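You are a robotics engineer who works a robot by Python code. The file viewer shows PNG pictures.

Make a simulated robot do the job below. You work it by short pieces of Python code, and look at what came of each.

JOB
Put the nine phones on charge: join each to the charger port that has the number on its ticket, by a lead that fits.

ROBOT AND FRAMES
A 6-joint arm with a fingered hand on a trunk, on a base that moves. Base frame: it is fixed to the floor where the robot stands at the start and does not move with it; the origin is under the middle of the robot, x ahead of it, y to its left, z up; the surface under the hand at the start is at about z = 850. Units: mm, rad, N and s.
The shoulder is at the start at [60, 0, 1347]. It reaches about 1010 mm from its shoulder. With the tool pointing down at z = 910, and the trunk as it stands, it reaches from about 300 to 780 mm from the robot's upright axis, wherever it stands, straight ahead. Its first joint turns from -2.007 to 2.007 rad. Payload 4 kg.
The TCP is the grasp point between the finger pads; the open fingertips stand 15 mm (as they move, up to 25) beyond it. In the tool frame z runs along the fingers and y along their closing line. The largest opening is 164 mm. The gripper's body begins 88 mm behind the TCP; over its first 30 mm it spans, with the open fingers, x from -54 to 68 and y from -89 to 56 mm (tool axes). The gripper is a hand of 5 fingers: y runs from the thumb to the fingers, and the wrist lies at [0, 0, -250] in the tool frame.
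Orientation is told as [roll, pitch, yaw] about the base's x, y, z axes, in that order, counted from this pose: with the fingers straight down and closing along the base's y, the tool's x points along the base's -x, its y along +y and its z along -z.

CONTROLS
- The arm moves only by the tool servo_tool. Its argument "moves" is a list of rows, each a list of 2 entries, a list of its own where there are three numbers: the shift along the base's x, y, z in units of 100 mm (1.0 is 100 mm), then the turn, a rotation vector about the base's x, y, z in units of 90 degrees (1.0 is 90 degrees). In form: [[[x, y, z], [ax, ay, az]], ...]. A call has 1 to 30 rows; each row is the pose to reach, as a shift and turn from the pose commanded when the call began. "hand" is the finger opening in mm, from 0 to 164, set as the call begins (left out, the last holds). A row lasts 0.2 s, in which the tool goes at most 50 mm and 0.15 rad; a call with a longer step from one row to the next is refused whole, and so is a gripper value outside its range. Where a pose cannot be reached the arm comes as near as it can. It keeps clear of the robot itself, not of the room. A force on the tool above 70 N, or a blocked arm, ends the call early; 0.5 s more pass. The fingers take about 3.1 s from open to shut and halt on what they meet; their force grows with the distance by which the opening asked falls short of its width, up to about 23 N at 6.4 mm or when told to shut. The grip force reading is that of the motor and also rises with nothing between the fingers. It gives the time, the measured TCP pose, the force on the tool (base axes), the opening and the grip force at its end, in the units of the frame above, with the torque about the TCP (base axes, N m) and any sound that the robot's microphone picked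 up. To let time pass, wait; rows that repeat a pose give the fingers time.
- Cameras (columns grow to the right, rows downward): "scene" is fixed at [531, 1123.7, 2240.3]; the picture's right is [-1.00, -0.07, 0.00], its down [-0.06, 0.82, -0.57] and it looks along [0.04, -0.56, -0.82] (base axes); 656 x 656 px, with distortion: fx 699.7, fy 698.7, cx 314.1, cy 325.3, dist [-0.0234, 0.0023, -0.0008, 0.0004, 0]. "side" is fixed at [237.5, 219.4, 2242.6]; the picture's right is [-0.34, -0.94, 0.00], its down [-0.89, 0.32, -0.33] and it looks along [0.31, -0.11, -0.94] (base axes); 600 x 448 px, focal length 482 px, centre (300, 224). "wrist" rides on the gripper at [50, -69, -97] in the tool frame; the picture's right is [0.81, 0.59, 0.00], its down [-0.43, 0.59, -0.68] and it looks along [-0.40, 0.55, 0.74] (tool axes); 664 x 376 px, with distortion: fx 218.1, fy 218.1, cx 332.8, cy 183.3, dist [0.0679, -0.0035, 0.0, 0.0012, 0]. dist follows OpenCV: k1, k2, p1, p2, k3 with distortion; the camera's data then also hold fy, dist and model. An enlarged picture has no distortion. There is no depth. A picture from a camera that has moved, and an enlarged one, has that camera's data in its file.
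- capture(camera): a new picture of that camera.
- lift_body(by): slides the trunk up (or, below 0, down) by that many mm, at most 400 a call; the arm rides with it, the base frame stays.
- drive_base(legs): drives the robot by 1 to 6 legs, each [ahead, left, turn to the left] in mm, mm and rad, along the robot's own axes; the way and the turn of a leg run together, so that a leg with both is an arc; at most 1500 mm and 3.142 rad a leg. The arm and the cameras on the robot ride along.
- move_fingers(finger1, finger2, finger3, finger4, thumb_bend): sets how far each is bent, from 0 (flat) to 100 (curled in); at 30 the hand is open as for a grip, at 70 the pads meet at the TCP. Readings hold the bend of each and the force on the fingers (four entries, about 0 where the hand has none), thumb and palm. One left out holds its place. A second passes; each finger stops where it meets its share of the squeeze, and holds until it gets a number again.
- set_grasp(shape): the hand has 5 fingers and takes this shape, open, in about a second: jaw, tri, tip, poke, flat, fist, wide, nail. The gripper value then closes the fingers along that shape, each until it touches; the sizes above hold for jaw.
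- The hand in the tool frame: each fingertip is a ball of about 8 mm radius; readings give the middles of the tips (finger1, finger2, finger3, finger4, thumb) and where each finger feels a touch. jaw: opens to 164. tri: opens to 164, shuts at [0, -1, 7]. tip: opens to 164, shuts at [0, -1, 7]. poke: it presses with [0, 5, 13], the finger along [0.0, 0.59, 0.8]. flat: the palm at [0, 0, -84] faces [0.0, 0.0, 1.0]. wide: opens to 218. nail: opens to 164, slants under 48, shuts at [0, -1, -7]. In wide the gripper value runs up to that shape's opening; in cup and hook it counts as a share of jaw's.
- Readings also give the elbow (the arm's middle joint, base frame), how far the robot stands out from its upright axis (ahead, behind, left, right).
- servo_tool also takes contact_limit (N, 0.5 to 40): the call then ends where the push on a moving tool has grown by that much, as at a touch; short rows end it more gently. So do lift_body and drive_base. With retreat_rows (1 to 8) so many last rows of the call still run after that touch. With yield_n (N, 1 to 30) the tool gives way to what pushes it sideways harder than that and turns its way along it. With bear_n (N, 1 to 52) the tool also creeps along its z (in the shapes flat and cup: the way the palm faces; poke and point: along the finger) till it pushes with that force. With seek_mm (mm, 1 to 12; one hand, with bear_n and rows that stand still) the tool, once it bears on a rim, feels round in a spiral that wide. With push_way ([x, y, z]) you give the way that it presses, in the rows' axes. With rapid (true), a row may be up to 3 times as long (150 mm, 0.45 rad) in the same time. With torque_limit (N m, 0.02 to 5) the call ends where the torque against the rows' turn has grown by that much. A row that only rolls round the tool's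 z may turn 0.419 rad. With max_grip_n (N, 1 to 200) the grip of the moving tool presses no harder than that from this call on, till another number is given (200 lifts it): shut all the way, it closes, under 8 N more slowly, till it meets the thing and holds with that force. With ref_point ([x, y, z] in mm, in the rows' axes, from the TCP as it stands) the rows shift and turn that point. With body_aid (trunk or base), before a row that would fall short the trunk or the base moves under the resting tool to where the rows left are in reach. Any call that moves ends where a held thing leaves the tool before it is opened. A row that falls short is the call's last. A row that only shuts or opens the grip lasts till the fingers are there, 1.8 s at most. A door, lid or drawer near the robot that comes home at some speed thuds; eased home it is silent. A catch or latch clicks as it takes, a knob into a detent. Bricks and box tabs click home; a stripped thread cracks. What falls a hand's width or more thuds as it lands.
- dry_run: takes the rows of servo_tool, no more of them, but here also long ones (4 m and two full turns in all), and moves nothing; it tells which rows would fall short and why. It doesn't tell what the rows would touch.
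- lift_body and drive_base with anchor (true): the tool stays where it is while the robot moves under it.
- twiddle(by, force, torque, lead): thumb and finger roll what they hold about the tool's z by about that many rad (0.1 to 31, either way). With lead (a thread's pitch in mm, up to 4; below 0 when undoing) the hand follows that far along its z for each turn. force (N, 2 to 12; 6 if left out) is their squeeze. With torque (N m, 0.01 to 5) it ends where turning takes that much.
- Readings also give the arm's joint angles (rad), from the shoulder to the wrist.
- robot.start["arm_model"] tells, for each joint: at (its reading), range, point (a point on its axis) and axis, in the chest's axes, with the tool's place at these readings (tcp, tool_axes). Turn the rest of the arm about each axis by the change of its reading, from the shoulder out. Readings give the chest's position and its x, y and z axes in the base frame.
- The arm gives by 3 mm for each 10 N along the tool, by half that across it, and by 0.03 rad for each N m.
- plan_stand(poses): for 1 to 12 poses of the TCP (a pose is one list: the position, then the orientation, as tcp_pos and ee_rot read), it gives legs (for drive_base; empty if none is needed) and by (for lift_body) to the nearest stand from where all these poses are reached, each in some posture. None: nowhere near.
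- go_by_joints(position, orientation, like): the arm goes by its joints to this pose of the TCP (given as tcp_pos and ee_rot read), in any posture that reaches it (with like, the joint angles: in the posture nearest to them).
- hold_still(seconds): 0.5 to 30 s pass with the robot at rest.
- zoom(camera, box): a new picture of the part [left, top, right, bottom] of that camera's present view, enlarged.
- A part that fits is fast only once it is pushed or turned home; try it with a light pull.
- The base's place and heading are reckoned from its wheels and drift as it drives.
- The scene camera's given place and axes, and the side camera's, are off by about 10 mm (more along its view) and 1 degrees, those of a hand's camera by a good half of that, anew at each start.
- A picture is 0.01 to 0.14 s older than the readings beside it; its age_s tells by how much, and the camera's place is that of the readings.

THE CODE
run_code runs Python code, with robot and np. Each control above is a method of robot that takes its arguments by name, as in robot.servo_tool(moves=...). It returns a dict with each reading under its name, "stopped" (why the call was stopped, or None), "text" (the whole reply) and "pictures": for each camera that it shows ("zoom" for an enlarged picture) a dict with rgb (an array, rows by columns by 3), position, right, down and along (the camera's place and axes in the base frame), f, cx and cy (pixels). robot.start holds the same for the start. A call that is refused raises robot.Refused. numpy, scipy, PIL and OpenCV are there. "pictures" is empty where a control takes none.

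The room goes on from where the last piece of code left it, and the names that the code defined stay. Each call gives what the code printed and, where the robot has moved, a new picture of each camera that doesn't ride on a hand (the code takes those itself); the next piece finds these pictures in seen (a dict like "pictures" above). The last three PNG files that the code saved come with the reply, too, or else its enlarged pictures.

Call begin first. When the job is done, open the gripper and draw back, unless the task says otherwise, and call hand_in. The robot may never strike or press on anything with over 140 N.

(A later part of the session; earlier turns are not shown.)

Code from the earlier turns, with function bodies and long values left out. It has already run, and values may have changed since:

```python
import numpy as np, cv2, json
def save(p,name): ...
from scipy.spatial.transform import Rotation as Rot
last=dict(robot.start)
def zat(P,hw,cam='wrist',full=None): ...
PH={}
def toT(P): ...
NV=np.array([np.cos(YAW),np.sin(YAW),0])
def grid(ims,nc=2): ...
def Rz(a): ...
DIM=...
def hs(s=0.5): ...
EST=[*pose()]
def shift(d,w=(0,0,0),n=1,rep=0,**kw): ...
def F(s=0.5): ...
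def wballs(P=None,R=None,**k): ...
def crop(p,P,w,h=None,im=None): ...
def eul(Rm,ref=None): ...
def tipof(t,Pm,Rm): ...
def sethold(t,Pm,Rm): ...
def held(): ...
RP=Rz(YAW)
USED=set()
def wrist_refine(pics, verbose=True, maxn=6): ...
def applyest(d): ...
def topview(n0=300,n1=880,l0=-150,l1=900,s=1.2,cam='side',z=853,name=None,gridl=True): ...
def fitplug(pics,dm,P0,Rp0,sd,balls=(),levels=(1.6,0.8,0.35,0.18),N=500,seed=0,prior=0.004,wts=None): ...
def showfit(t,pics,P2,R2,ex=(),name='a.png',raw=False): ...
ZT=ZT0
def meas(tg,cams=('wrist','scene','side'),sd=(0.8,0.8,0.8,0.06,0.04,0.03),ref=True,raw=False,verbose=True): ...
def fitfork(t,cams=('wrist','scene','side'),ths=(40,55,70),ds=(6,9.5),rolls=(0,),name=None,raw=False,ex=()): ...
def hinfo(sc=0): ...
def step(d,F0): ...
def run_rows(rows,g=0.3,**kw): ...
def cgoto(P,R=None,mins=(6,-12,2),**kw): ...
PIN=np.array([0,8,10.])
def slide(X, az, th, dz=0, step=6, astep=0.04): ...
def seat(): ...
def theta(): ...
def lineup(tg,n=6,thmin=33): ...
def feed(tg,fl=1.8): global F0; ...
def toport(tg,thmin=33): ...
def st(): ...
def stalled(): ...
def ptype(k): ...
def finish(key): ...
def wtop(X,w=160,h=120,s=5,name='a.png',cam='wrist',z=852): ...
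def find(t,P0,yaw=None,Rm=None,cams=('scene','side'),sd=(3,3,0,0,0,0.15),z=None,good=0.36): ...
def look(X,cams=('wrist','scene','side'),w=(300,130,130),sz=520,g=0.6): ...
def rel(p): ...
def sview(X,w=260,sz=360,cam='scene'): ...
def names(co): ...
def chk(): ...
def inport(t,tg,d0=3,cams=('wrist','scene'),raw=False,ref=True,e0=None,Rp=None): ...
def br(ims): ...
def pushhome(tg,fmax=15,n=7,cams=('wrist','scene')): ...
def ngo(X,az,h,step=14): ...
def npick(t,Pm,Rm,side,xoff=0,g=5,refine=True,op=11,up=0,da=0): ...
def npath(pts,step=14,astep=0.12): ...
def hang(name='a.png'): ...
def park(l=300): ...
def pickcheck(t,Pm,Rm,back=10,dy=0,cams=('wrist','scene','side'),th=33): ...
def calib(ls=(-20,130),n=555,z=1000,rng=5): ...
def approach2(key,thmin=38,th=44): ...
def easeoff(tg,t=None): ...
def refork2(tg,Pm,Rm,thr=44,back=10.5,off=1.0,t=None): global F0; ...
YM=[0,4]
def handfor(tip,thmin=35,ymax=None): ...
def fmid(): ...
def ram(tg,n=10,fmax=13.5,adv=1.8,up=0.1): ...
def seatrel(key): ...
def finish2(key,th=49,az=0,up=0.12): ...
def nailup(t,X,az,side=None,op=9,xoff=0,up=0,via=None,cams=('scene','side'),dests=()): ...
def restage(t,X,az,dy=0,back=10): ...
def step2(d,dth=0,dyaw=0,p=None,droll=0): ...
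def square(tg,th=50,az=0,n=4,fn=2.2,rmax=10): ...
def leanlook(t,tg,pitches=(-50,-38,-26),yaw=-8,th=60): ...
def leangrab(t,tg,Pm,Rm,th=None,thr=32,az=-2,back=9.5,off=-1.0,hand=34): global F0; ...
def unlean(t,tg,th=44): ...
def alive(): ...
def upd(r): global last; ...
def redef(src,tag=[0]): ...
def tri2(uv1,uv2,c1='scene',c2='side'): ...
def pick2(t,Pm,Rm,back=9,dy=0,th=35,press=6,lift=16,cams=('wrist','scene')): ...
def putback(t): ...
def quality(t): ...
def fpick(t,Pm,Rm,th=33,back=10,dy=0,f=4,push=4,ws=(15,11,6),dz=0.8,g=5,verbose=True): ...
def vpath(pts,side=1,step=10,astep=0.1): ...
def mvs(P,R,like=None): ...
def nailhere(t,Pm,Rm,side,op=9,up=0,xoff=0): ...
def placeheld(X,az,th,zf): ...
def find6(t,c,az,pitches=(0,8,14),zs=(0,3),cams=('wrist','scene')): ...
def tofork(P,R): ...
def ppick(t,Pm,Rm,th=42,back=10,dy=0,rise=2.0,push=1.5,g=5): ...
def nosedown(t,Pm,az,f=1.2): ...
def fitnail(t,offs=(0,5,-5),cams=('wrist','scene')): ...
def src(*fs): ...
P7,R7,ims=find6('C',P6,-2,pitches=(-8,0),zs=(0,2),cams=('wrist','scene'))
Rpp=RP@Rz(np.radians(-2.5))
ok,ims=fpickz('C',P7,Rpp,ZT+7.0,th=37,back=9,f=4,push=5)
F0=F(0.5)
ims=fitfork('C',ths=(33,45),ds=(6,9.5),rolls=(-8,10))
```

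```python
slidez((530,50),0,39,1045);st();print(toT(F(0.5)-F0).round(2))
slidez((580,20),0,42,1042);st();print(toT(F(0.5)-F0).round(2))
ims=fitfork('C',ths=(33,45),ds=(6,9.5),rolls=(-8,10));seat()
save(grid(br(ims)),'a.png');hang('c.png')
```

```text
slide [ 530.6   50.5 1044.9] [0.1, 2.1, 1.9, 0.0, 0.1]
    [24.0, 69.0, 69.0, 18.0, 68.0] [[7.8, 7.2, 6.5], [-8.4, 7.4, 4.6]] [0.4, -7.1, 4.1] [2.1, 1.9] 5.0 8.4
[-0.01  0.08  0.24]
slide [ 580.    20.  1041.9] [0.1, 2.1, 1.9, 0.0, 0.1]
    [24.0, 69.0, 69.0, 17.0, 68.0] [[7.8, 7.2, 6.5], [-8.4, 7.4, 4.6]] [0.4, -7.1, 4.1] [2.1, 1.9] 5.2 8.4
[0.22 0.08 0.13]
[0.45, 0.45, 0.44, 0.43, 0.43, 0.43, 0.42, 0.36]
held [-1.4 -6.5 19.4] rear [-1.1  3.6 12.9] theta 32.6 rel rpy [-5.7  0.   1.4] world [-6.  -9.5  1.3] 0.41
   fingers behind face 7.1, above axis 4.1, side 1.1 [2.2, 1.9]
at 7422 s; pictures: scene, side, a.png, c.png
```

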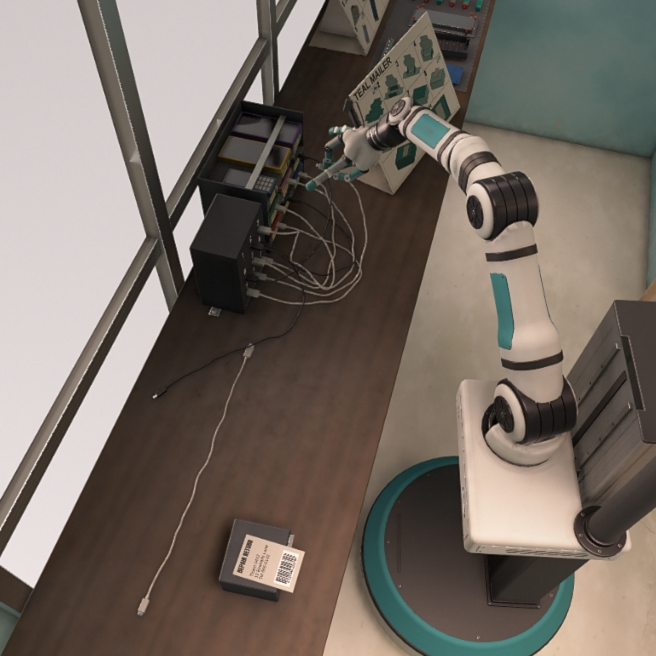

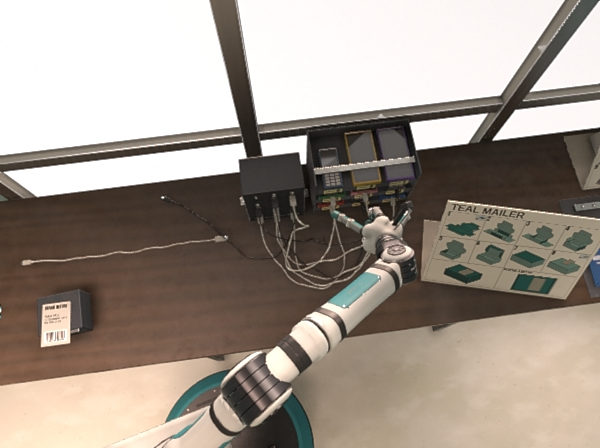

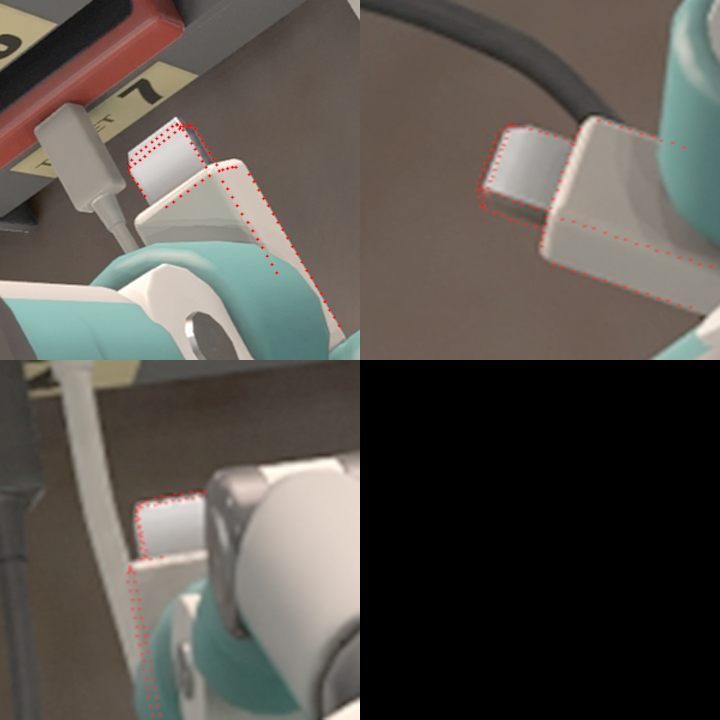

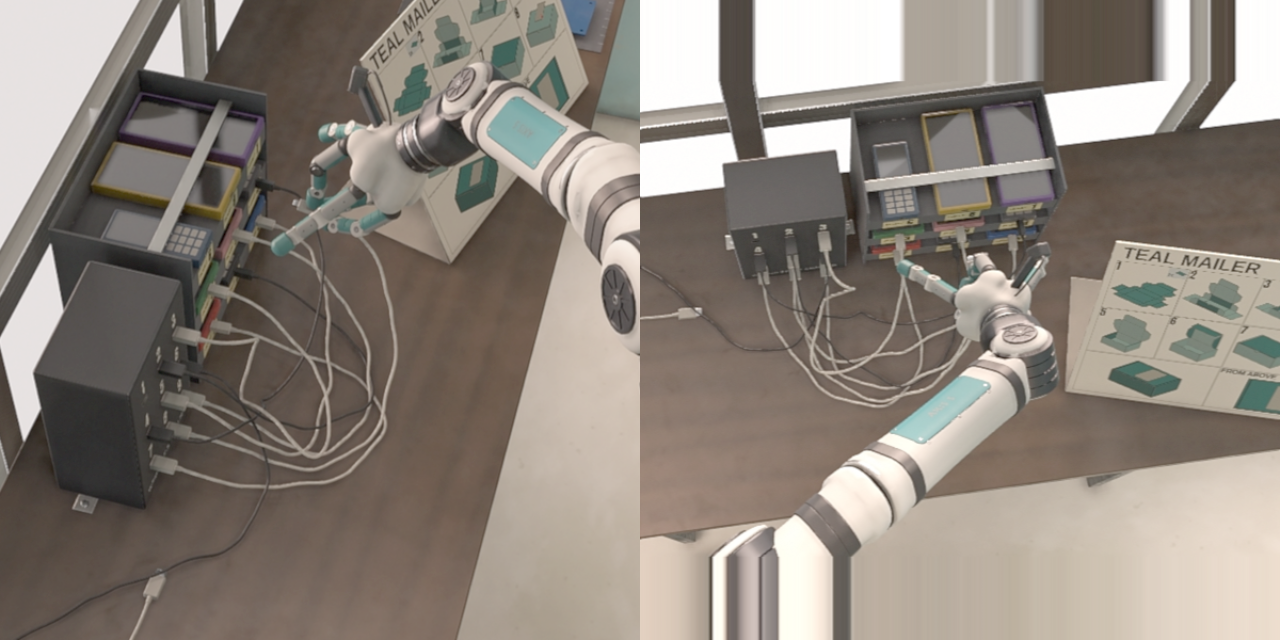

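```python
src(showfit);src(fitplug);print(DIM['C'])
Pm,Rm=held();c=Pm+Rm[:,0]*8
pw=zat(c,50,'wrist');ps=zat(c,20,'scene');pd=zat(c,20,'side')
ims=[cv2.resize(crop(p,c,w),(520,520),interpolation=cv2.INTER_CUBIC) for p,w in((pw,260),(ps,130),(pd,130))]
save(np.hstack(ims),'a.png')
```

```text
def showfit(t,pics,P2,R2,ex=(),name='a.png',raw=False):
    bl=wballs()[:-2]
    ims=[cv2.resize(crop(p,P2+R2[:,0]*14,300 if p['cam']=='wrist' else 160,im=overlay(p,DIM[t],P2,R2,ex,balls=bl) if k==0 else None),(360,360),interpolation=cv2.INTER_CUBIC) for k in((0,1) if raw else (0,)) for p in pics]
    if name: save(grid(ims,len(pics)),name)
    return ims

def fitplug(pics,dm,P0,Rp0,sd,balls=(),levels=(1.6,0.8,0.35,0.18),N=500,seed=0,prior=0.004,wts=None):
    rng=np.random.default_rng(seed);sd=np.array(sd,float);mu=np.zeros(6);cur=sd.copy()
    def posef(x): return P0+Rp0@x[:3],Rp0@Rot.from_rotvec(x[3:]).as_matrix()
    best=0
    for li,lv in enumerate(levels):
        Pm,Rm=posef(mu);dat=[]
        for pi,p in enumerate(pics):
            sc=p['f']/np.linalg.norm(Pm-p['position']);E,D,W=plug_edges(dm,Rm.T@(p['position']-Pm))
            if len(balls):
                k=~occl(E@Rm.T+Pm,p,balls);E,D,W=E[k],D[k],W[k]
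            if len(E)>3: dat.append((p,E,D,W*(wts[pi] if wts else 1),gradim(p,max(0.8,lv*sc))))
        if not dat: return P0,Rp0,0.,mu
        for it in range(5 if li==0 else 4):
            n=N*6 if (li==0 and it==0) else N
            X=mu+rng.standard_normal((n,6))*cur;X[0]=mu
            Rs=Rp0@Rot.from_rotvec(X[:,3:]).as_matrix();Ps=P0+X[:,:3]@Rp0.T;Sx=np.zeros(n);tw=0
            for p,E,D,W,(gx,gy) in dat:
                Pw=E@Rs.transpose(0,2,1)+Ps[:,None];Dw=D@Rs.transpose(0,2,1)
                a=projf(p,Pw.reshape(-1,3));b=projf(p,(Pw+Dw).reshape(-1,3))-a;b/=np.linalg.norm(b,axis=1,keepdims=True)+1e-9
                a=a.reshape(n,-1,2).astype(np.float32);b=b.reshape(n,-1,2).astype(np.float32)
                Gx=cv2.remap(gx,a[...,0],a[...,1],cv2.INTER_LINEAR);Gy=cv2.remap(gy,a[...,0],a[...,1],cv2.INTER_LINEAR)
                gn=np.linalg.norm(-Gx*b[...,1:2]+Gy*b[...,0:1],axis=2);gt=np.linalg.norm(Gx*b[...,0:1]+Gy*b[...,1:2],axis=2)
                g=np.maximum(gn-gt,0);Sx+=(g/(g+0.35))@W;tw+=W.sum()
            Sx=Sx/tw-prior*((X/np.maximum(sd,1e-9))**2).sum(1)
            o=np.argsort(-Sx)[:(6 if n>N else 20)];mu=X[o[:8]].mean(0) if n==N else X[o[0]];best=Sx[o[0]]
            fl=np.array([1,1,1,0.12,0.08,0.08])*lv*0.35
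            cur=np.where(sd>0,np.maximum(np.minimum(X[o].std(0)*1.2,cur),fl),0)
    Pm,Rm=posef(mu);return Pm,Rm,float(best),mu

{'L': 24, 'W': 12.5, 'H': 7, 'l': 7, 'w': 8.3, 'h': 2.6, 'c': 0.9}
at 7422 s; pictures: a.png
```

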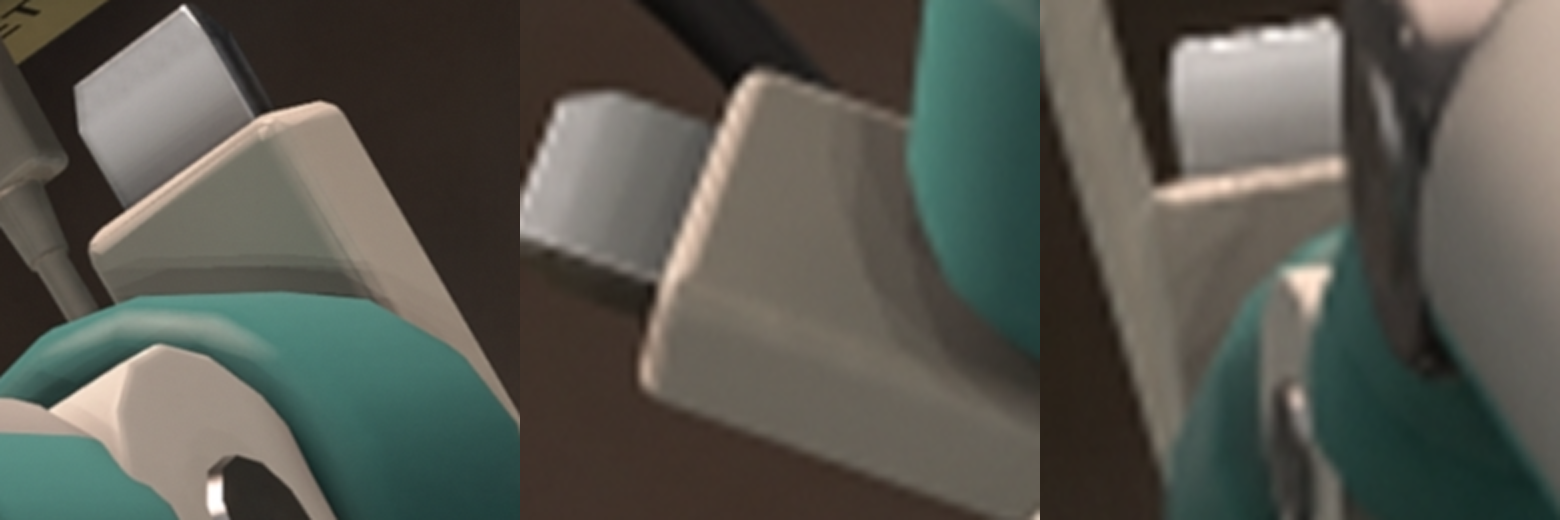

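```python
tg=PH[8];print(USED)
P,R,_=handfor(tg-30*NV,43);cgoto(P,R,step=6,astep=0.04);hs(0.6);st();print(toT(F(0.5)-F0).round(2))
ims=meas(tg,cams=('wrist','scene'),sd=(1.5,1.5,1.5,0.2,0.1,0.06),verbose=True);hinfo();seat()
save(grid(br(ims)),'a.png');hang('c.png')
```

```text
{('c', 6), ('c', 9), ('p', 9), ('p', 5), ('c', 2), ('c', 8), ('p', 2), ('c', 5), ('c', 4), ('p', 4), ('c', 7), ('p', 7), ('c', 3), ('p', 3)}
    [24.0, 69.0, 69.0, 17.0, 68.0] [[7.8, 7.2, 6.5], [-8.4, 7.4, 4.6]] [0.4, -7.1, 4.1] [2.2, 1.9] 5.1 8.4
[-0.05  0.38 -0.19]
ports [('p', 8)] corr [-1.05  1.5  -0.16] [0.1 0.2 0.6] res [-0.  0.]
tip [-31.24   1.01   1.94] rpy [  0.1 -10.2  -0.3] sc 0.54 held [-0.9 -7.8 18.3]
held [-0.9 -7.8 18.3] rear [-0.7  2.2 11.8] theta 32.8 rel rpy [-5.7  0.   0.8] world [  0.1 -10.2  -0.3] 0
   fingers behind face 7.7, above axis 2.5, side 0.6 [2.1, 1.9]
at 7426 s; pictures: scene, side, a.png, c.png
```

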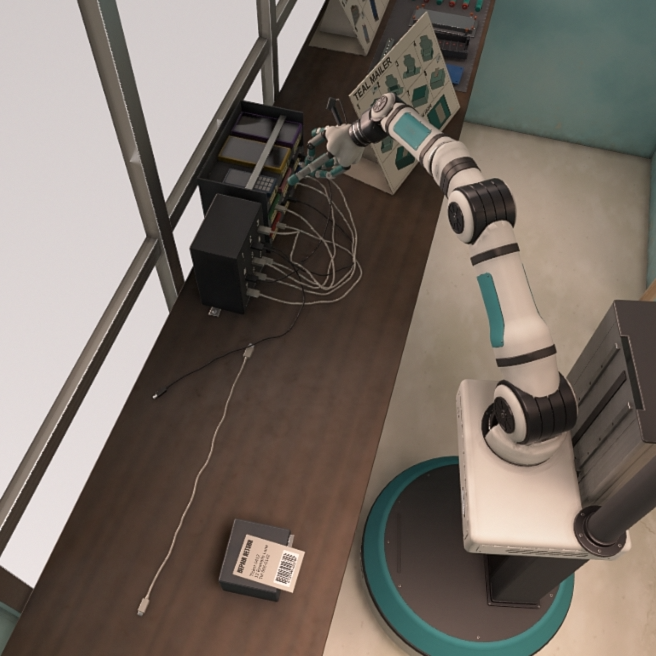

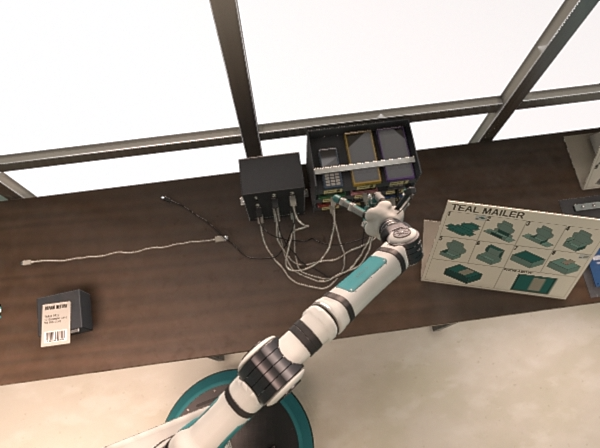

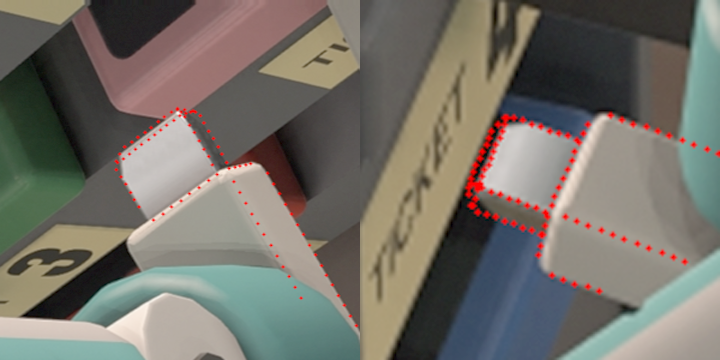

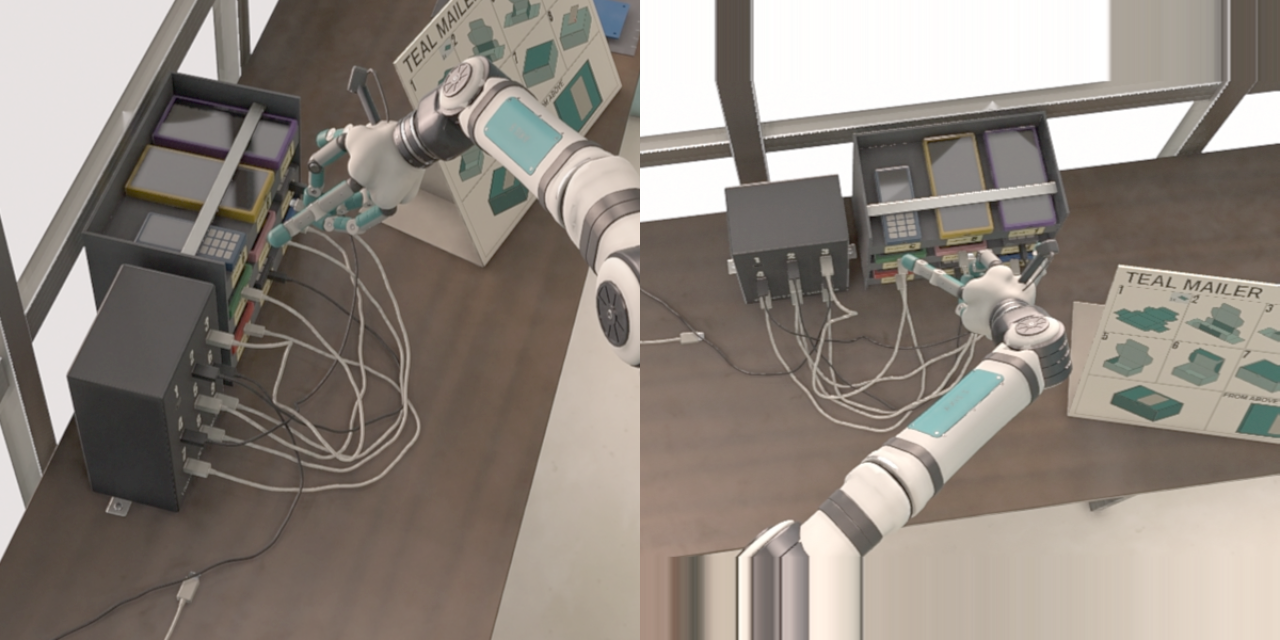

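```python
ok,ims=toport(tg,43);print(ok);st()
save(grid(br(ims)),'a.png')
```

```text
tip [-15.47   0.03  -0.8 ] rpy [ 3.3 -9.2  0.7] sc 0.53 held [-1.  -7.8 18.6]
held [-1.  -7.8 18.6] rear [-0.7  2.1 11.9] theta 33.9 rel rpy [-2.3  0.   1.5] world [ 3.3 -9.2  0.7] 0
   fingers behind face 7.8, above axis 2.4, side 0.3 [2.1, 1.8]
tip [-4.32 -0.27  1.43] rpy [-4.1 -9.8 -0.7] sc 0.49 held [-0.9 -8.1 18.2]
tip [-3.58  0.15 -0.22] rpy [ 1.3 -8.9  0.8] sc 0.51 held [-0.9 -8.  18. ]
[3.6 0.  0. ] F [ 0.5 -0.4 -0.2] [0.0, 2.1, 1.9, 0.0, 0.1] [] 
[1.3 0.  0. ] F [-1.6 -0.3 -0. ] [0.0, 2.4, 2.3, 0.0, 0.2] [] 
[1.3 0.  0. ] F [-1.3 -0.6 -0.1] [0.0, 1.8, 2.4, 0.1, 0.0] [] stopped in row 2: the held thing left the tool; the commanded pose is now the measured one
  in port: tip [ 1.4 -0.3 -0.4] rpy [  2.7 -13.3   1.5] [0.4, 0.4, 0.31, 0.4, np.float64(0.07)] rear [-0.4  4.  12.3]
True
    [19.0, 69.0, 68.0, 14.0, 69.0] [[8.2, 6.7, 5.8], [-7.2, 8.0, 7.2]] [0.2, -9.2, 4.6] [1.8, 2.4] 0.1 5.0
at 7435 s; pictures: scene, side, a.png
```

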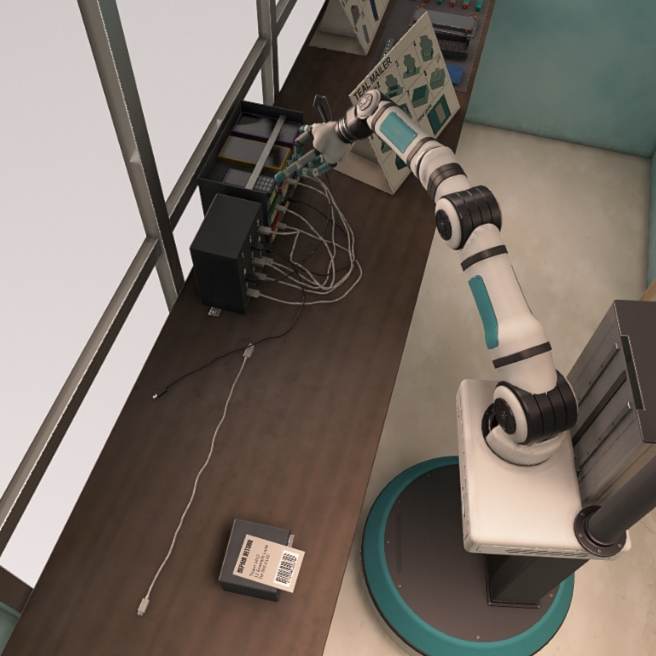

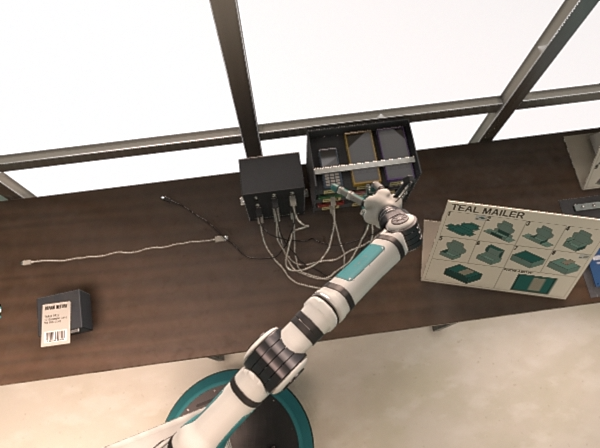

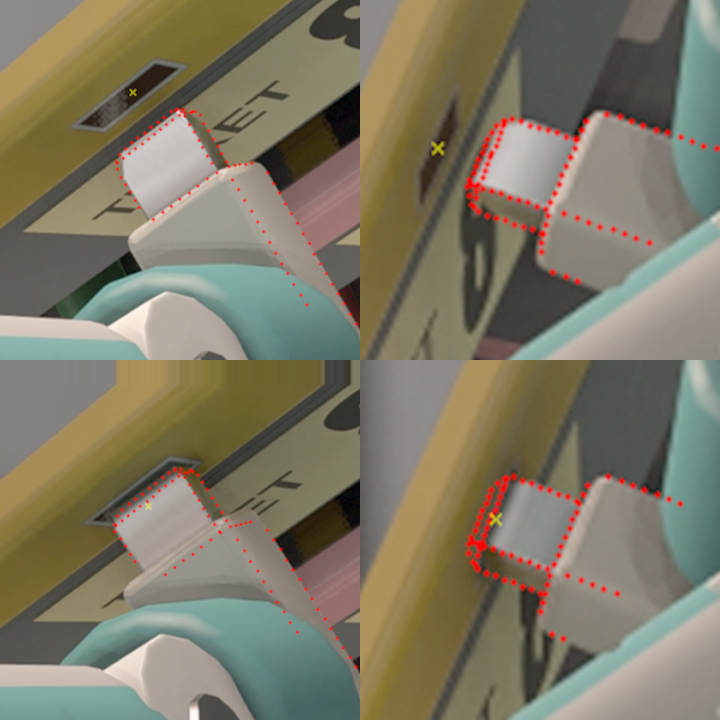

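```python
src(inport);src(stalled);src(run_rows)
print(last['finger forces'],last.get('touch'),[k for k in last.keys()])
save(np.hstack(look(tg-12*NV)),'a.png')
```

```text
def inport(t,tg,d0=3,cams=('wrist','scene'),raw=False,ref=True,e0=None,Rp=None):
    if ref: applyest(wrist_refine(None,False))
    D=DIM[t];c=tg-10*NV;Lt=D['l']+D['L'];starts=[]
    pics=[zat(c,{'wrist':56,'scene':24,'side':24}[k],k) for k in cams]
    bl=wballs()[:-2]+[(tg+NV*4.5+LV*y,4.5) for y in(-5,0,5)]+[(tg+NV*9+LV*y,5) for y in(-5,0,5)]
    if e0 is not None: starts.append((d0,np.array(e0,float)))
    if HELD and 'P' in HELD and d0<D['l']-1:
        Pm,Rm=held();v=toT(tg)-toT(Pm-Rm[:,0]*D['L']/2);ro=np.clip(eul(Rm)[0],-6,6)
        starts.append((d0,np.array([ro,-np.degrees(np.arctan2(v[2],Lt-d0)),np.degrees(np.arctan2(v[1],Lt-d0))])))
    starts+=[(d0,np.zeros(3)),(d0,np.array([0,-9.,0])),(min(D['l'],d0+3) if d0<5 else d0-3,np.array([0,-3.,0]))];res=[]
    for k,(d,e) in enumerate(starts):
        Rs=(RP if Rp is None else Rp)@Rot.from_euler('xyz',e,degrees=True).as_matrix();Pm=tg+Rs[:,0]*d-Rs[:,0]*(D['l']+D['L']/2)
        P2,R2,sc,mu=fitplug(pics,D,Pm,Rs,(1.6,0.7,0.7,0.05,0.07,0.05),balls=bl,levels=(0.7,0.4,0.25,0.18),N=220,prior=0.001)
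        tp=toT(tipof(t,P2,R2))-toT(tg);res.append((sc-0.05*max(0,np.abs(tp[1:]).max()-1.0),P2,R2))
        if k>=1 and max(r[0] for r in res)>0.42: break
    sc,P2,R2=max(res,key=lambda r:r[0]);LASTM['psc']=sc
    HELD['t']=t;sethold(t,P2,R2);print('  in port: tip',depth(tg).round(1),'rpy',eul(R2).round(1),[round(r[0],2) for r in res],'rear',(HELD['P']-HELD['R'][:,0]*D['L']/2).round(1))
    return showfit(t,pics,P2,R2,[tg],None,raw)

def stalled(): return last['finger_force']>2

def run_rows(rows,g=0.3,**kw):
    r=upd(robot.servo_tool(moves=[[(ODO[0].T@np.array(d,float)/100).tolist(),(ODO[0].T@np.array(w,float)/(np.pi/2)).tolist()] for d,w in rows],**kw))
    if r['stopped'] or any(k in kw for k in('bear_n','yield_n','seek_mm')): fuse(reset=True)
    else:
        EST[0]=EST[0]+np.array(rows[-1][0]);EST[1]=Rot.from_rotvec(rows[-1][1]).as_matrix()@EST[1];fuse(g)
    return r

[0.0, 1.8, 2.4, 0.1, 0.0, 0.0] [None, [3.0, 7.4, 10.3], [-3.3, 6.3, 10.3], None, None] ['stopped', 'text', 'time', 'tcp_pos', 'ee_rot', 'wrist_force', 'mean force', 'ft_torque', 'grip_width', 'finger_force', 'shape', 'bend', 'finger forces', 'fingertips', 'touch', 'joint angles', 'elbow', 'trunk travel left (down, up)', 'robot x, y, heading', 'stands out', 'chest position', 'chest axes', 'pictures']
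at 7435 s; pictures: a.png
```

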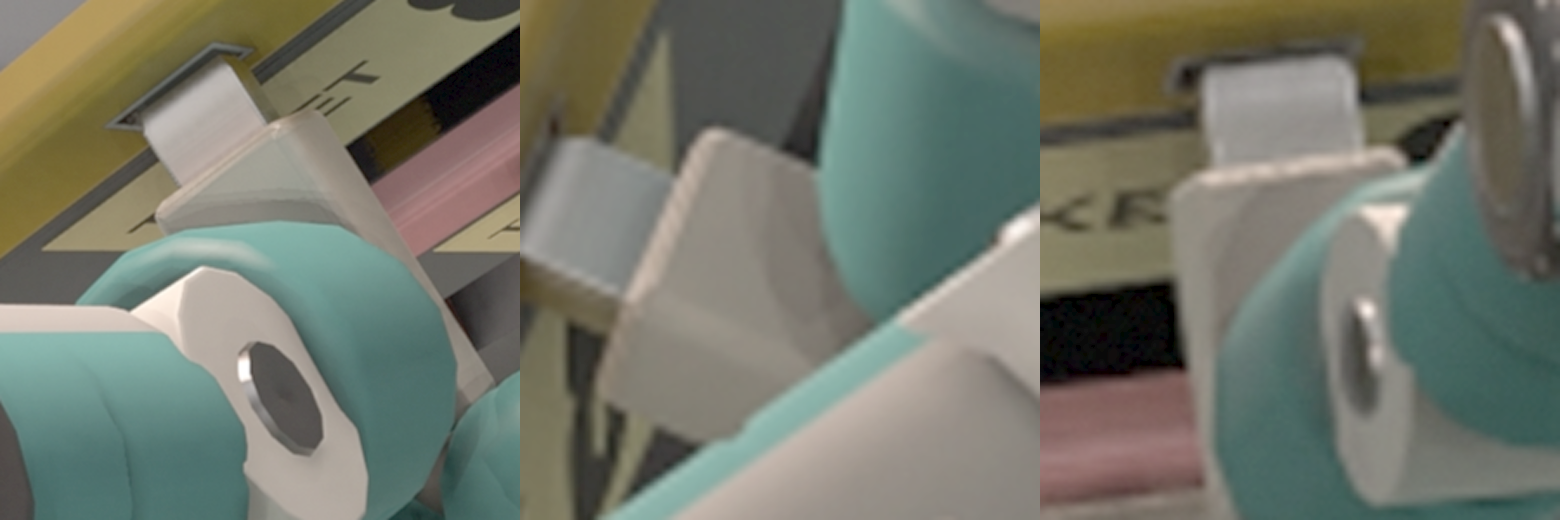

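```python
for k in range(3):
    Fm,h,r=step2([0.7,0,1.0],1.5,p=fmid())
    if min(last['finger forces'][1:3])<0.5 or Fm[0]<-5: break
st();print(last['touch'])
ims=inport('C',tg,2,e0=(1,-8,1));seat()
save(np.hstack(look(tg-12*NV)),'a.png')
```

```text
[0.7 0.  1. ] F [ 0.1  0.1 -0.1] [0.0, 2.3, 2.8, 0.0, 0.0] [] 
[0.7 0.  1. ] F [-2.9 -0.2 -0.9] [0.1, 3.5, 3.7, 0.1, 0.0] [] 
[0.7 0.  1. ] F [-3.   0.5 -0.7] [0.0, 5.9, 7.3, 0.1, 0.1] [] 
    [0.0, 68.0, 69.0, 0.0, 69.0] [[6.6, 9.3, 7.5], [-6.2, 8.9, 6.9]] [0.4, -10.7, 7.3] [5.9, 7.3] 0.1 5.6
[None, [1.4, 10.0, 13.2], [-2.5, 10.1, 13.4], None, None]
  in port: tip [ 3.6 -0.2 -0.8] rpy [-5.  -8.7  3.6] [np.float64(0.29), 0.31, np.float64(0.25), np.float64(0.18), 0.2] rear [ 0.8  5.1 13. ]
   fingers behind face 6.7, above axis 2.1, side -0.7 [5.9, 7.3]
at 7439 s; pictures: scene, side, a.png
```

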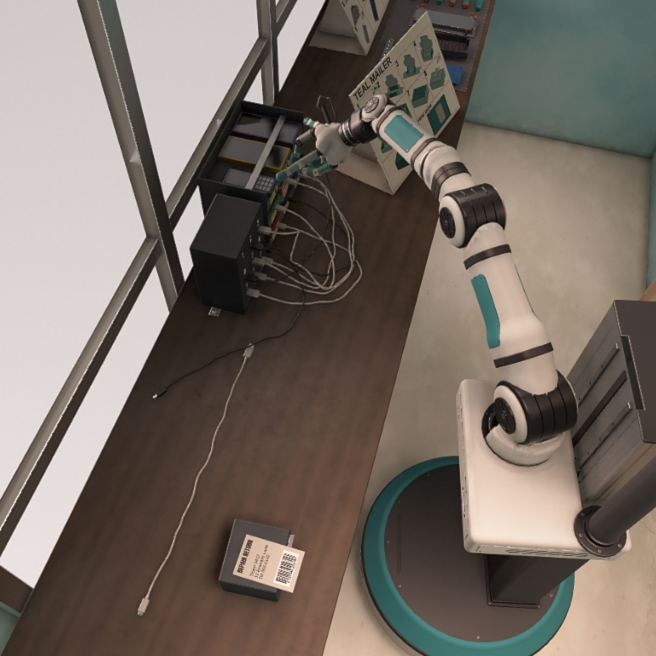

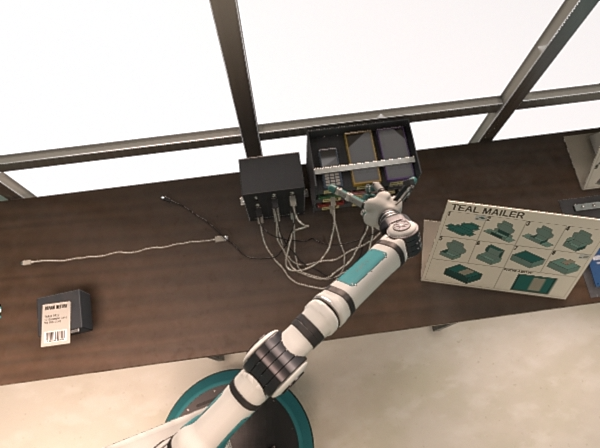

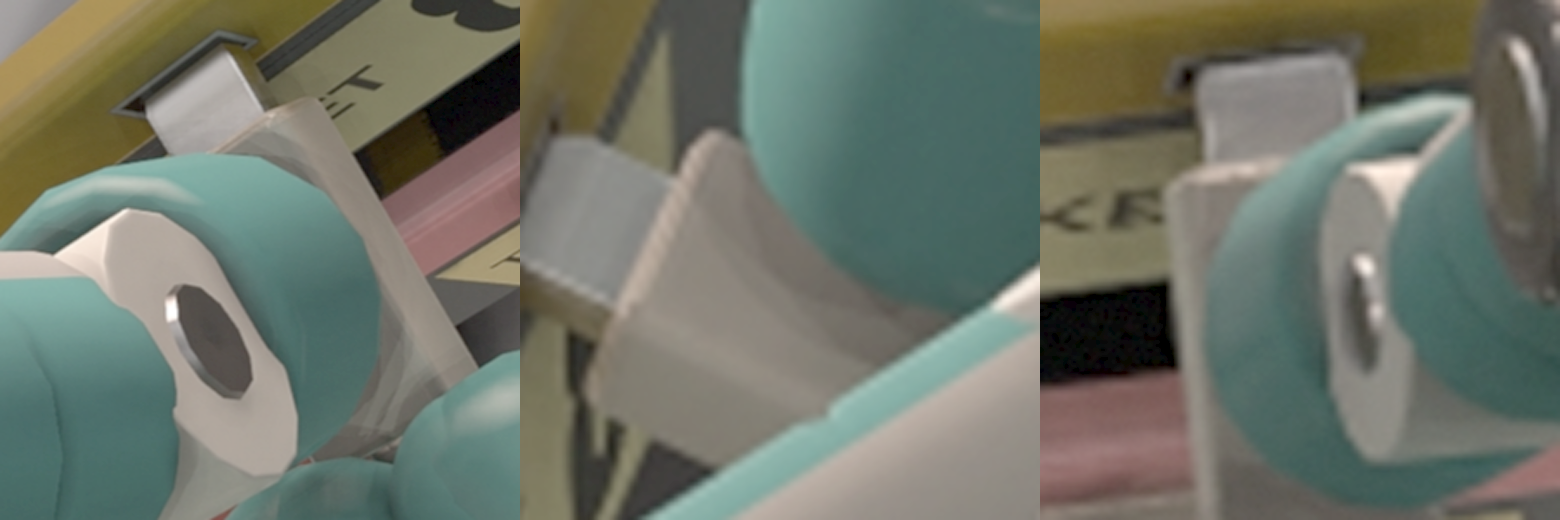

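```python
def portfit(t,tg,ds=(0,1.5),ps=(-10,-17,-24),cams=('wrist','scene','side'),ys=(2,),ref=True):
    if ref: applyest(wrist_refine(None,False))
    D=DIM[t];c=tg-10*NV;pics=[zat(c,{'wrist':56,'scene':24,'side':24}[k],k) for k in cams];bl=wballs()[:-2];res=[]
    for d in ds:
        for p in ps:
            for y in ys:
                Rs=RP@Rot.from_euler('xyz',(0,p,y),degrees=True).as_matrix();Pm=tg+Rs[:,0]*d-Rs[:,0]*(D['l']+D['L']/2)
                P2,R2,sc,mu=fitplug(pics,D,Pm,Rs,(1.2,0.8,0.8,0.1,0.07,0.05),balls=bl,levels=(0.7,0.4,0.25,0.18),N=200,prior=0.001)
                res.append((sc,P2,R2));print(d,p,(toT(tipof(t,P2,R2))-toT(tg)).round(1),eul(R2).round(1),round(sc,2))
    sc,P2,R2=max(res,key=lambda r:r[0]);sethold(t,P2,R2);hinfo(sc);seat()
    return showfit(t,pics,P2,R2,[tg],None,True)
ims=portfit('C',tg);save(grid(br(ims),3),'a.png')
```

```text
0 -10 [ 1.9 -0.5 -0.6] [ -1.  -15.1   0.6] 0.29
0 -17 [ 1.6 -0.8 -0.3] [ -2.2 -18.4  -1.4] 0.35
0 -24 [ 1.6 -0.8 -0.3] [ -2.2 -19.   -1.5] 0.35
1.5 -10 [ 1.6 -0.6 -0.6] [ -1.3 -15.8  -0.6] 0.3
1.5 -17 [ 1.6 -0.7 -0.3] [ -2.2 -18.5  -1.4] 0.35
1.5 -24 [ 1.6 -0.8 -0.2] [ -2.4 -19.1  -1.5] 0.35
held [-0.7 -1.3 21.5] rear [-0.7  9.3 15.7] theta 28.8 rel rpy [-9.  0.  0.] world [ -2.2 -18.5  -1.4] 0.35
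   fingers behind face 4.0, above axis 7.3, side 2.1 [5.9, 7.3]
at 7439 s; pictures: a.png
```

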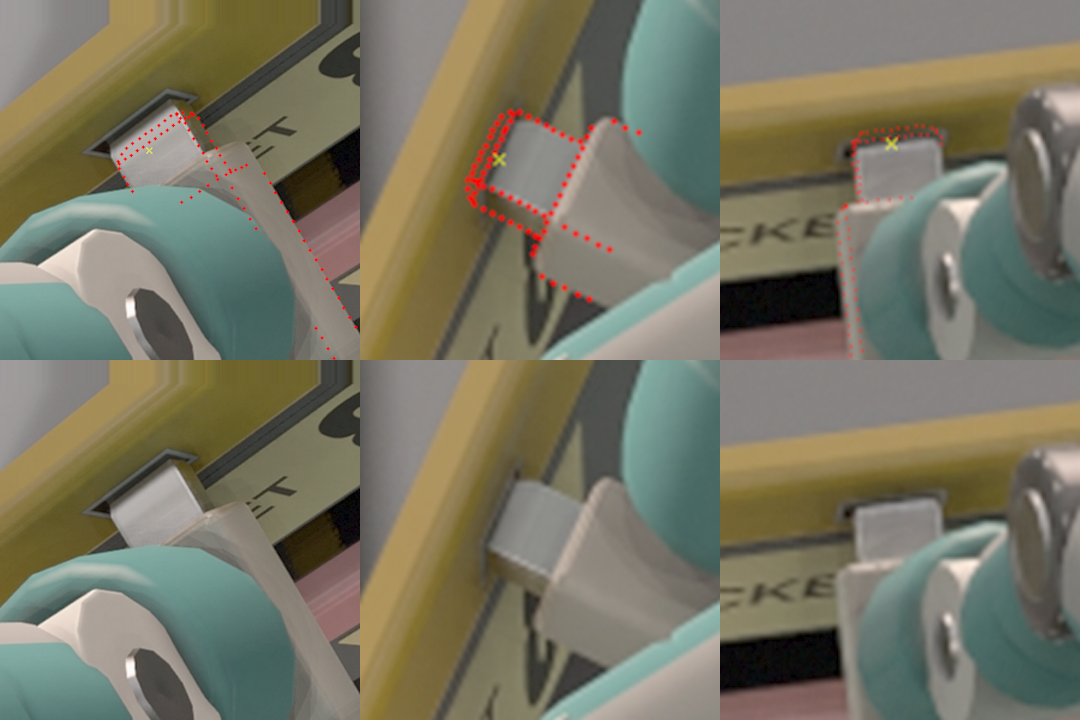

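```python
for d in ([-1.5,0,-0.5],[-2,0,-0.5],[-4,0,0]):
    Fm,h,r=step(d,F0);st()
print(last['touch'])
ims=look(tg-18*NV);save(np.hstack(ims),'a.png')
```

```text
[-1.5  0.  -0.5] F [-2.2 -0.4 -0.4] [0.0, 6.2, 7.4, 0.0, 0.1] [] 
    [0.0, 69.0, 69.0, 0.0, 69.0] [[5.8, 9.1, 7.4], [-6.2, 8.9, 6.9]] [0.4, -10.7, 7.3] [6.2, 7.4] 0.0 5.8
[-2.   0.  -0.5] F [ 0.8 -0.1 -0.4] [0.0, 5.8, 5.9, 0.1, 0.1] [] 
    [0.0, 69.0, 69.0, 0.0, 69.0] [[5.5, 8.0, 6.3], [-6.4, 8.1, 5.3]] [0.4, -10.7, 7.3] [5.8, 5.9] 0.0 5.9
[-4  0  0] F [ 0.2 -0.2 -0.2] [0.0, 5.5, 6.0, 0.1, 0.1] [] 
    [0.0, 68.0, 69.0, 0.0, 69.0] [[6.5, 8.5, 7.3], [-6.2, 8.7, 7.3]] [0.4, -10.7, 7.3] [5.5, 6.0] 0.1 5.4
[None, [1.8, 11.0, 12.9], [-1.7, 11.0, 13.7], None, None]
at 7442 s; pictures: scene, side, a.png
```

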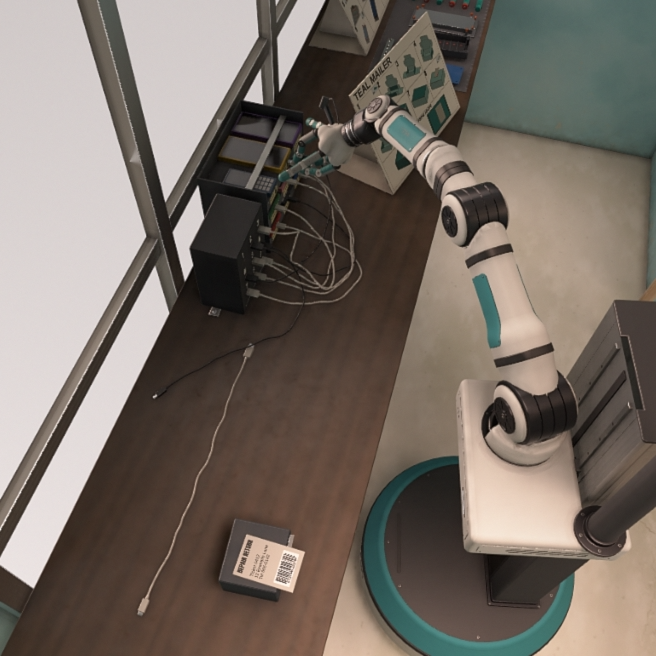

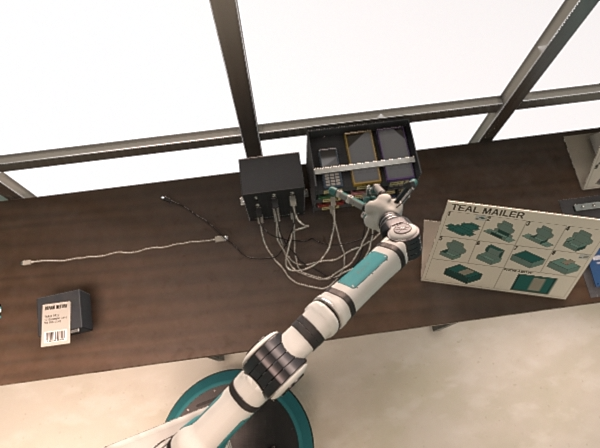

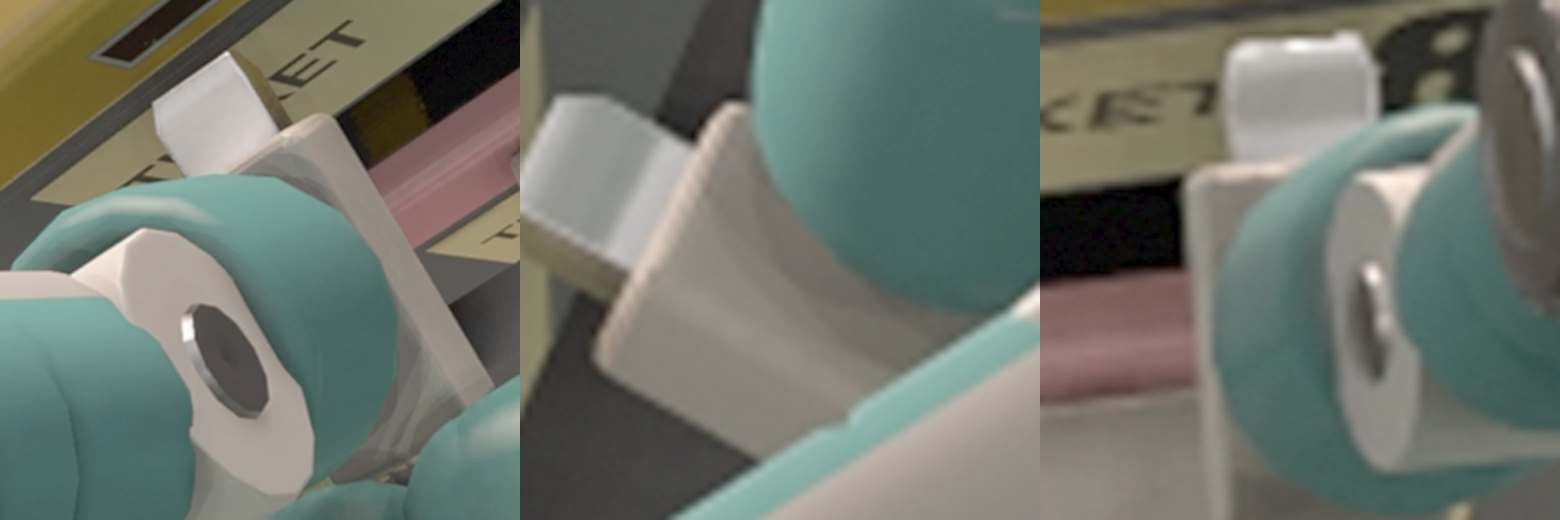

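```python
print(theta(), toT(EST[0]+EST[1]@PIN).round(1));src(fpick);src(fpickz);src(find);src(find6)
slidez((580,20),0,44,1040);st()
slidez((490,100),0,42,1020);st()
slidez((430,160),-5,38,930);st()
topview(300,720,-100,450,1.8,name='b.png');hang('c.png')
```

```text
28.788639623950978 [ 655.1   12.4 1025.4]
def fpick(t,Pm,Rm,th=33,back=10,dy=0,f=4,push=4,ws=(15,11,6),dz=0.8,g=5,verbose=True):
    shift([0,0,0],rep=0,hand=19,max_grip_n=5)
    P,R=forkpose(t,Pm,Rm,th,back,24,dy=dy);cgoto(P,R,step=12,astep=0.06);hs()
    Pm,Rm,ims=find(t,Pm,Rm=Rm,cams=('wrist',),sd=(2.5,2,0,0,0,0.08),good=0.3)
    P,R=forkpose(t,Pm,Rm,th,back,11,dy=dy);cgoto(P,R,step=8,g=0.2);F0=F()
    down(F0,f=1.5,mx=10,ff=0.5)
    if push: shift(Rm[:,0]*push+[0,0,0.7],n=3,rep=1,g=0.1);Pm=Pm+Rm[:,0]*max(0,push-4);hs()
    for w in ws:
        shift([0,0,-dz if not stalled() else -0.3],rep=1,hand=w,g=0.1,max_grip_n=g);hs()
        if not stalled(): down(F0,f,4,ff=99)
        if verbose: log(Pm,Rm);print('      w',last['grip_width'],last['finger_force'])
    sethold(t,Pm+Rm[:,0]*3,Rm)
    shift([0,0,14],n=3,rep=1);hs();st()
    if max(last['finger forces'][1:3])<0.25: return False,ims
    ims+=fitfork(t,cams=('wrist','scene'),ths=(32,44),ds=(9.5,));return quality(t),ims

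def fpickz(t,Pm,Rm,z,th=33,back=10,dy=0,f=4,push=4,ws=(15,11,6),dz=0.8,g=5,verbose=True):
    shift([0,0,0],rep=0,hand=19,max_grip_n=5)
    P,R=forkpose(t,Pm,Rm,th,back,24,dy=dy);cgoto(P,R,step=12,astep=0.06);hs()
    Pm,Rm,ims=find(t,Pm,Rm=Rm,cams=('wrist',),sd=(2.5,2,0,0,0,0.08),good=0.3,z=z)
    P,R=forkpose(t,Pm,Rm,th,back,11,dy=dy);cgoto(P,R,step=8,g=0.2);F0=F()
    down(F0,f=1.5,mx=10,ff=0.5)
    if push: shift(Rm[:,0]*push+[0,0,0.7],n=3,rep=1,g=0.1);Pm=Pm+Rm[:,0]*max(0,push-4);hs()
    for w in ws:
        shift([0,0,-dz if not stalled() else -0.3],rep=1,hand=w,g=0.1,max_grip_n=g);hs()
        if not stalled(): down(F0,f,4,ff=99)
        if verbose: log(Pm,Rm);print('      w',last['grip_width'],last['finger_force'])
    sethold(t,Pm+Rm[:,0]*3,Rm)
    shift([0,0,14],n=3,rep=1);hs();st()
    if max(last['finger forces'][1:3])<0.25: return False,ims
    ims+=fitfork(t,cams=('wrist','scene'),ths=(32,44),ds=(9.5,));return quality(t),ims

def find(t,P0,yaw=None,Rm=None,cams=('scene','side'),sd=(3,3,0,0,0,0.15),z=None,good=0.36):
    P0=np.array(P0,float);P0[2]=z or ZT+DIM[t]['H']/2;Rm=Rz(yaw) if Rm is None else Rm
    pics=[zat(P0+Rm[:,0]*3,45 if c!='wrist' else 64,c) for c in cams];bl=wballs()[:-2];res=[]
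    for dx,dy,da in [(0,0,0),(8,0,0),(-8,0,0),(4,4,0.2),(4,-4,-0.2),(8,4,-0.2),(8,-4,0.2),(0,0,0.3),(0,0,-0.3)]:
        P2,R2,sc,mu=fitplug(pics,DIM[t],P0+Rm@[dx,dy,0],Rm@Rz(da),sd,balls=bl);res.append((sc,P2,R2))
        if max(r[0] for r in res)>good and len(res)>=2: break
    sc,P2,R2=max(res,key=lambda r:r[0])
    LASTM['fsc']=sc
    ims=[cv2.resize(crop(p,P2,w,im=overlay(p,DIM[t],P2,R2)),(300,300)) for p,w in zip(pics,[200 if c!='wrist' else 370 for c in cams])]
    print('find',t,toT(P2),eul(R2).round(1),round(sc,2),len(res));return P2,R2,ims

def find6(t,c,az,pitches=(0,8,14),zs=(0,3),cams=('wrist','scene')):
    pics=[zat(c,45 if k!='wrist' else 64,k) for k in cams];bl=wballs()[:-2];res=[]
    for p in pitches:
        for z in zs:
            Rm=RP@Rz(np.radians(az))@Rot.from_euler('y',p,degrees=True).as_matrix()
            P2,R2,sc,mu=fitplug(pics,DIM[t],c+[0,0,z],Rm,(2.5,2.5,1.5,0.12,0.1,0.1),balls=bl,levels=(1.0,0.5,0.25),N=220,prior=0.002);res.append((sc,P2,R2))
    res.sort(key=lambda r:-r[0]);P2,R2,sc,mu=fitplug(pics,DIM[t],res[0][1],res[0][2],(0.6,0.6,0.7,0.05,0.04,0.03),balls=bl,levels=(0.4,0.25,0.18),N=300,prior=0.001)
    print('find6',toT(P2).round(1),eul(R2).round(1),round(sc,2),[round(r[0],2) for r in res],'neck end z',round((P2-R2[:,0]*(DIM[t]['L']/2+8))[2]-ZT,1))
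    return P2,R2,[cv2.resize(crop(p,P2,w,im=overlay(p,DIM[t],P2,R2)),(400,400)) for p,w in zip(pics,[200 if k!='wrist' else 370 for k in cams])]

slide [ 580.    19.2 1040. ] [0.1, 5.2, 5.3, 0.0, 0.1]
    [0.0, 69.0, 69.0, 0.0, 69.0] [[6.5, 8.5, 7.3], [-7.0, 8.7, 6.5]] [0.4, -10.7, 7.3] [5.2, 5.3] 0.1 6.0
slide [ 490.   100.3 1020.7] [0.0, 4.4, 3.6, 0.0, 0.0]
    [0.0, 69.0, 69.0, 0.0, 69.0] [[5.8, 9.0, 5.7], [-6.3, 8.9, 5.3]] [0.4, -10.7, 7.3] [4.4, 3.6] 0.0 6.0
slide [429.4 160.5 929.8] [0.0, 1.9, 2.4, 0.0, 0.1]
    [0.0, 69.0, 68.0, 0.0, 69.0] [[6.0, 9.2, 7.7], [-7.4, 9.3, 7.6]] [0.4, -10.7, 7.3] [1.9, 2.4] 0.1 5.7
at 7454 s; pictures: scene, side, b.png, c.png
```

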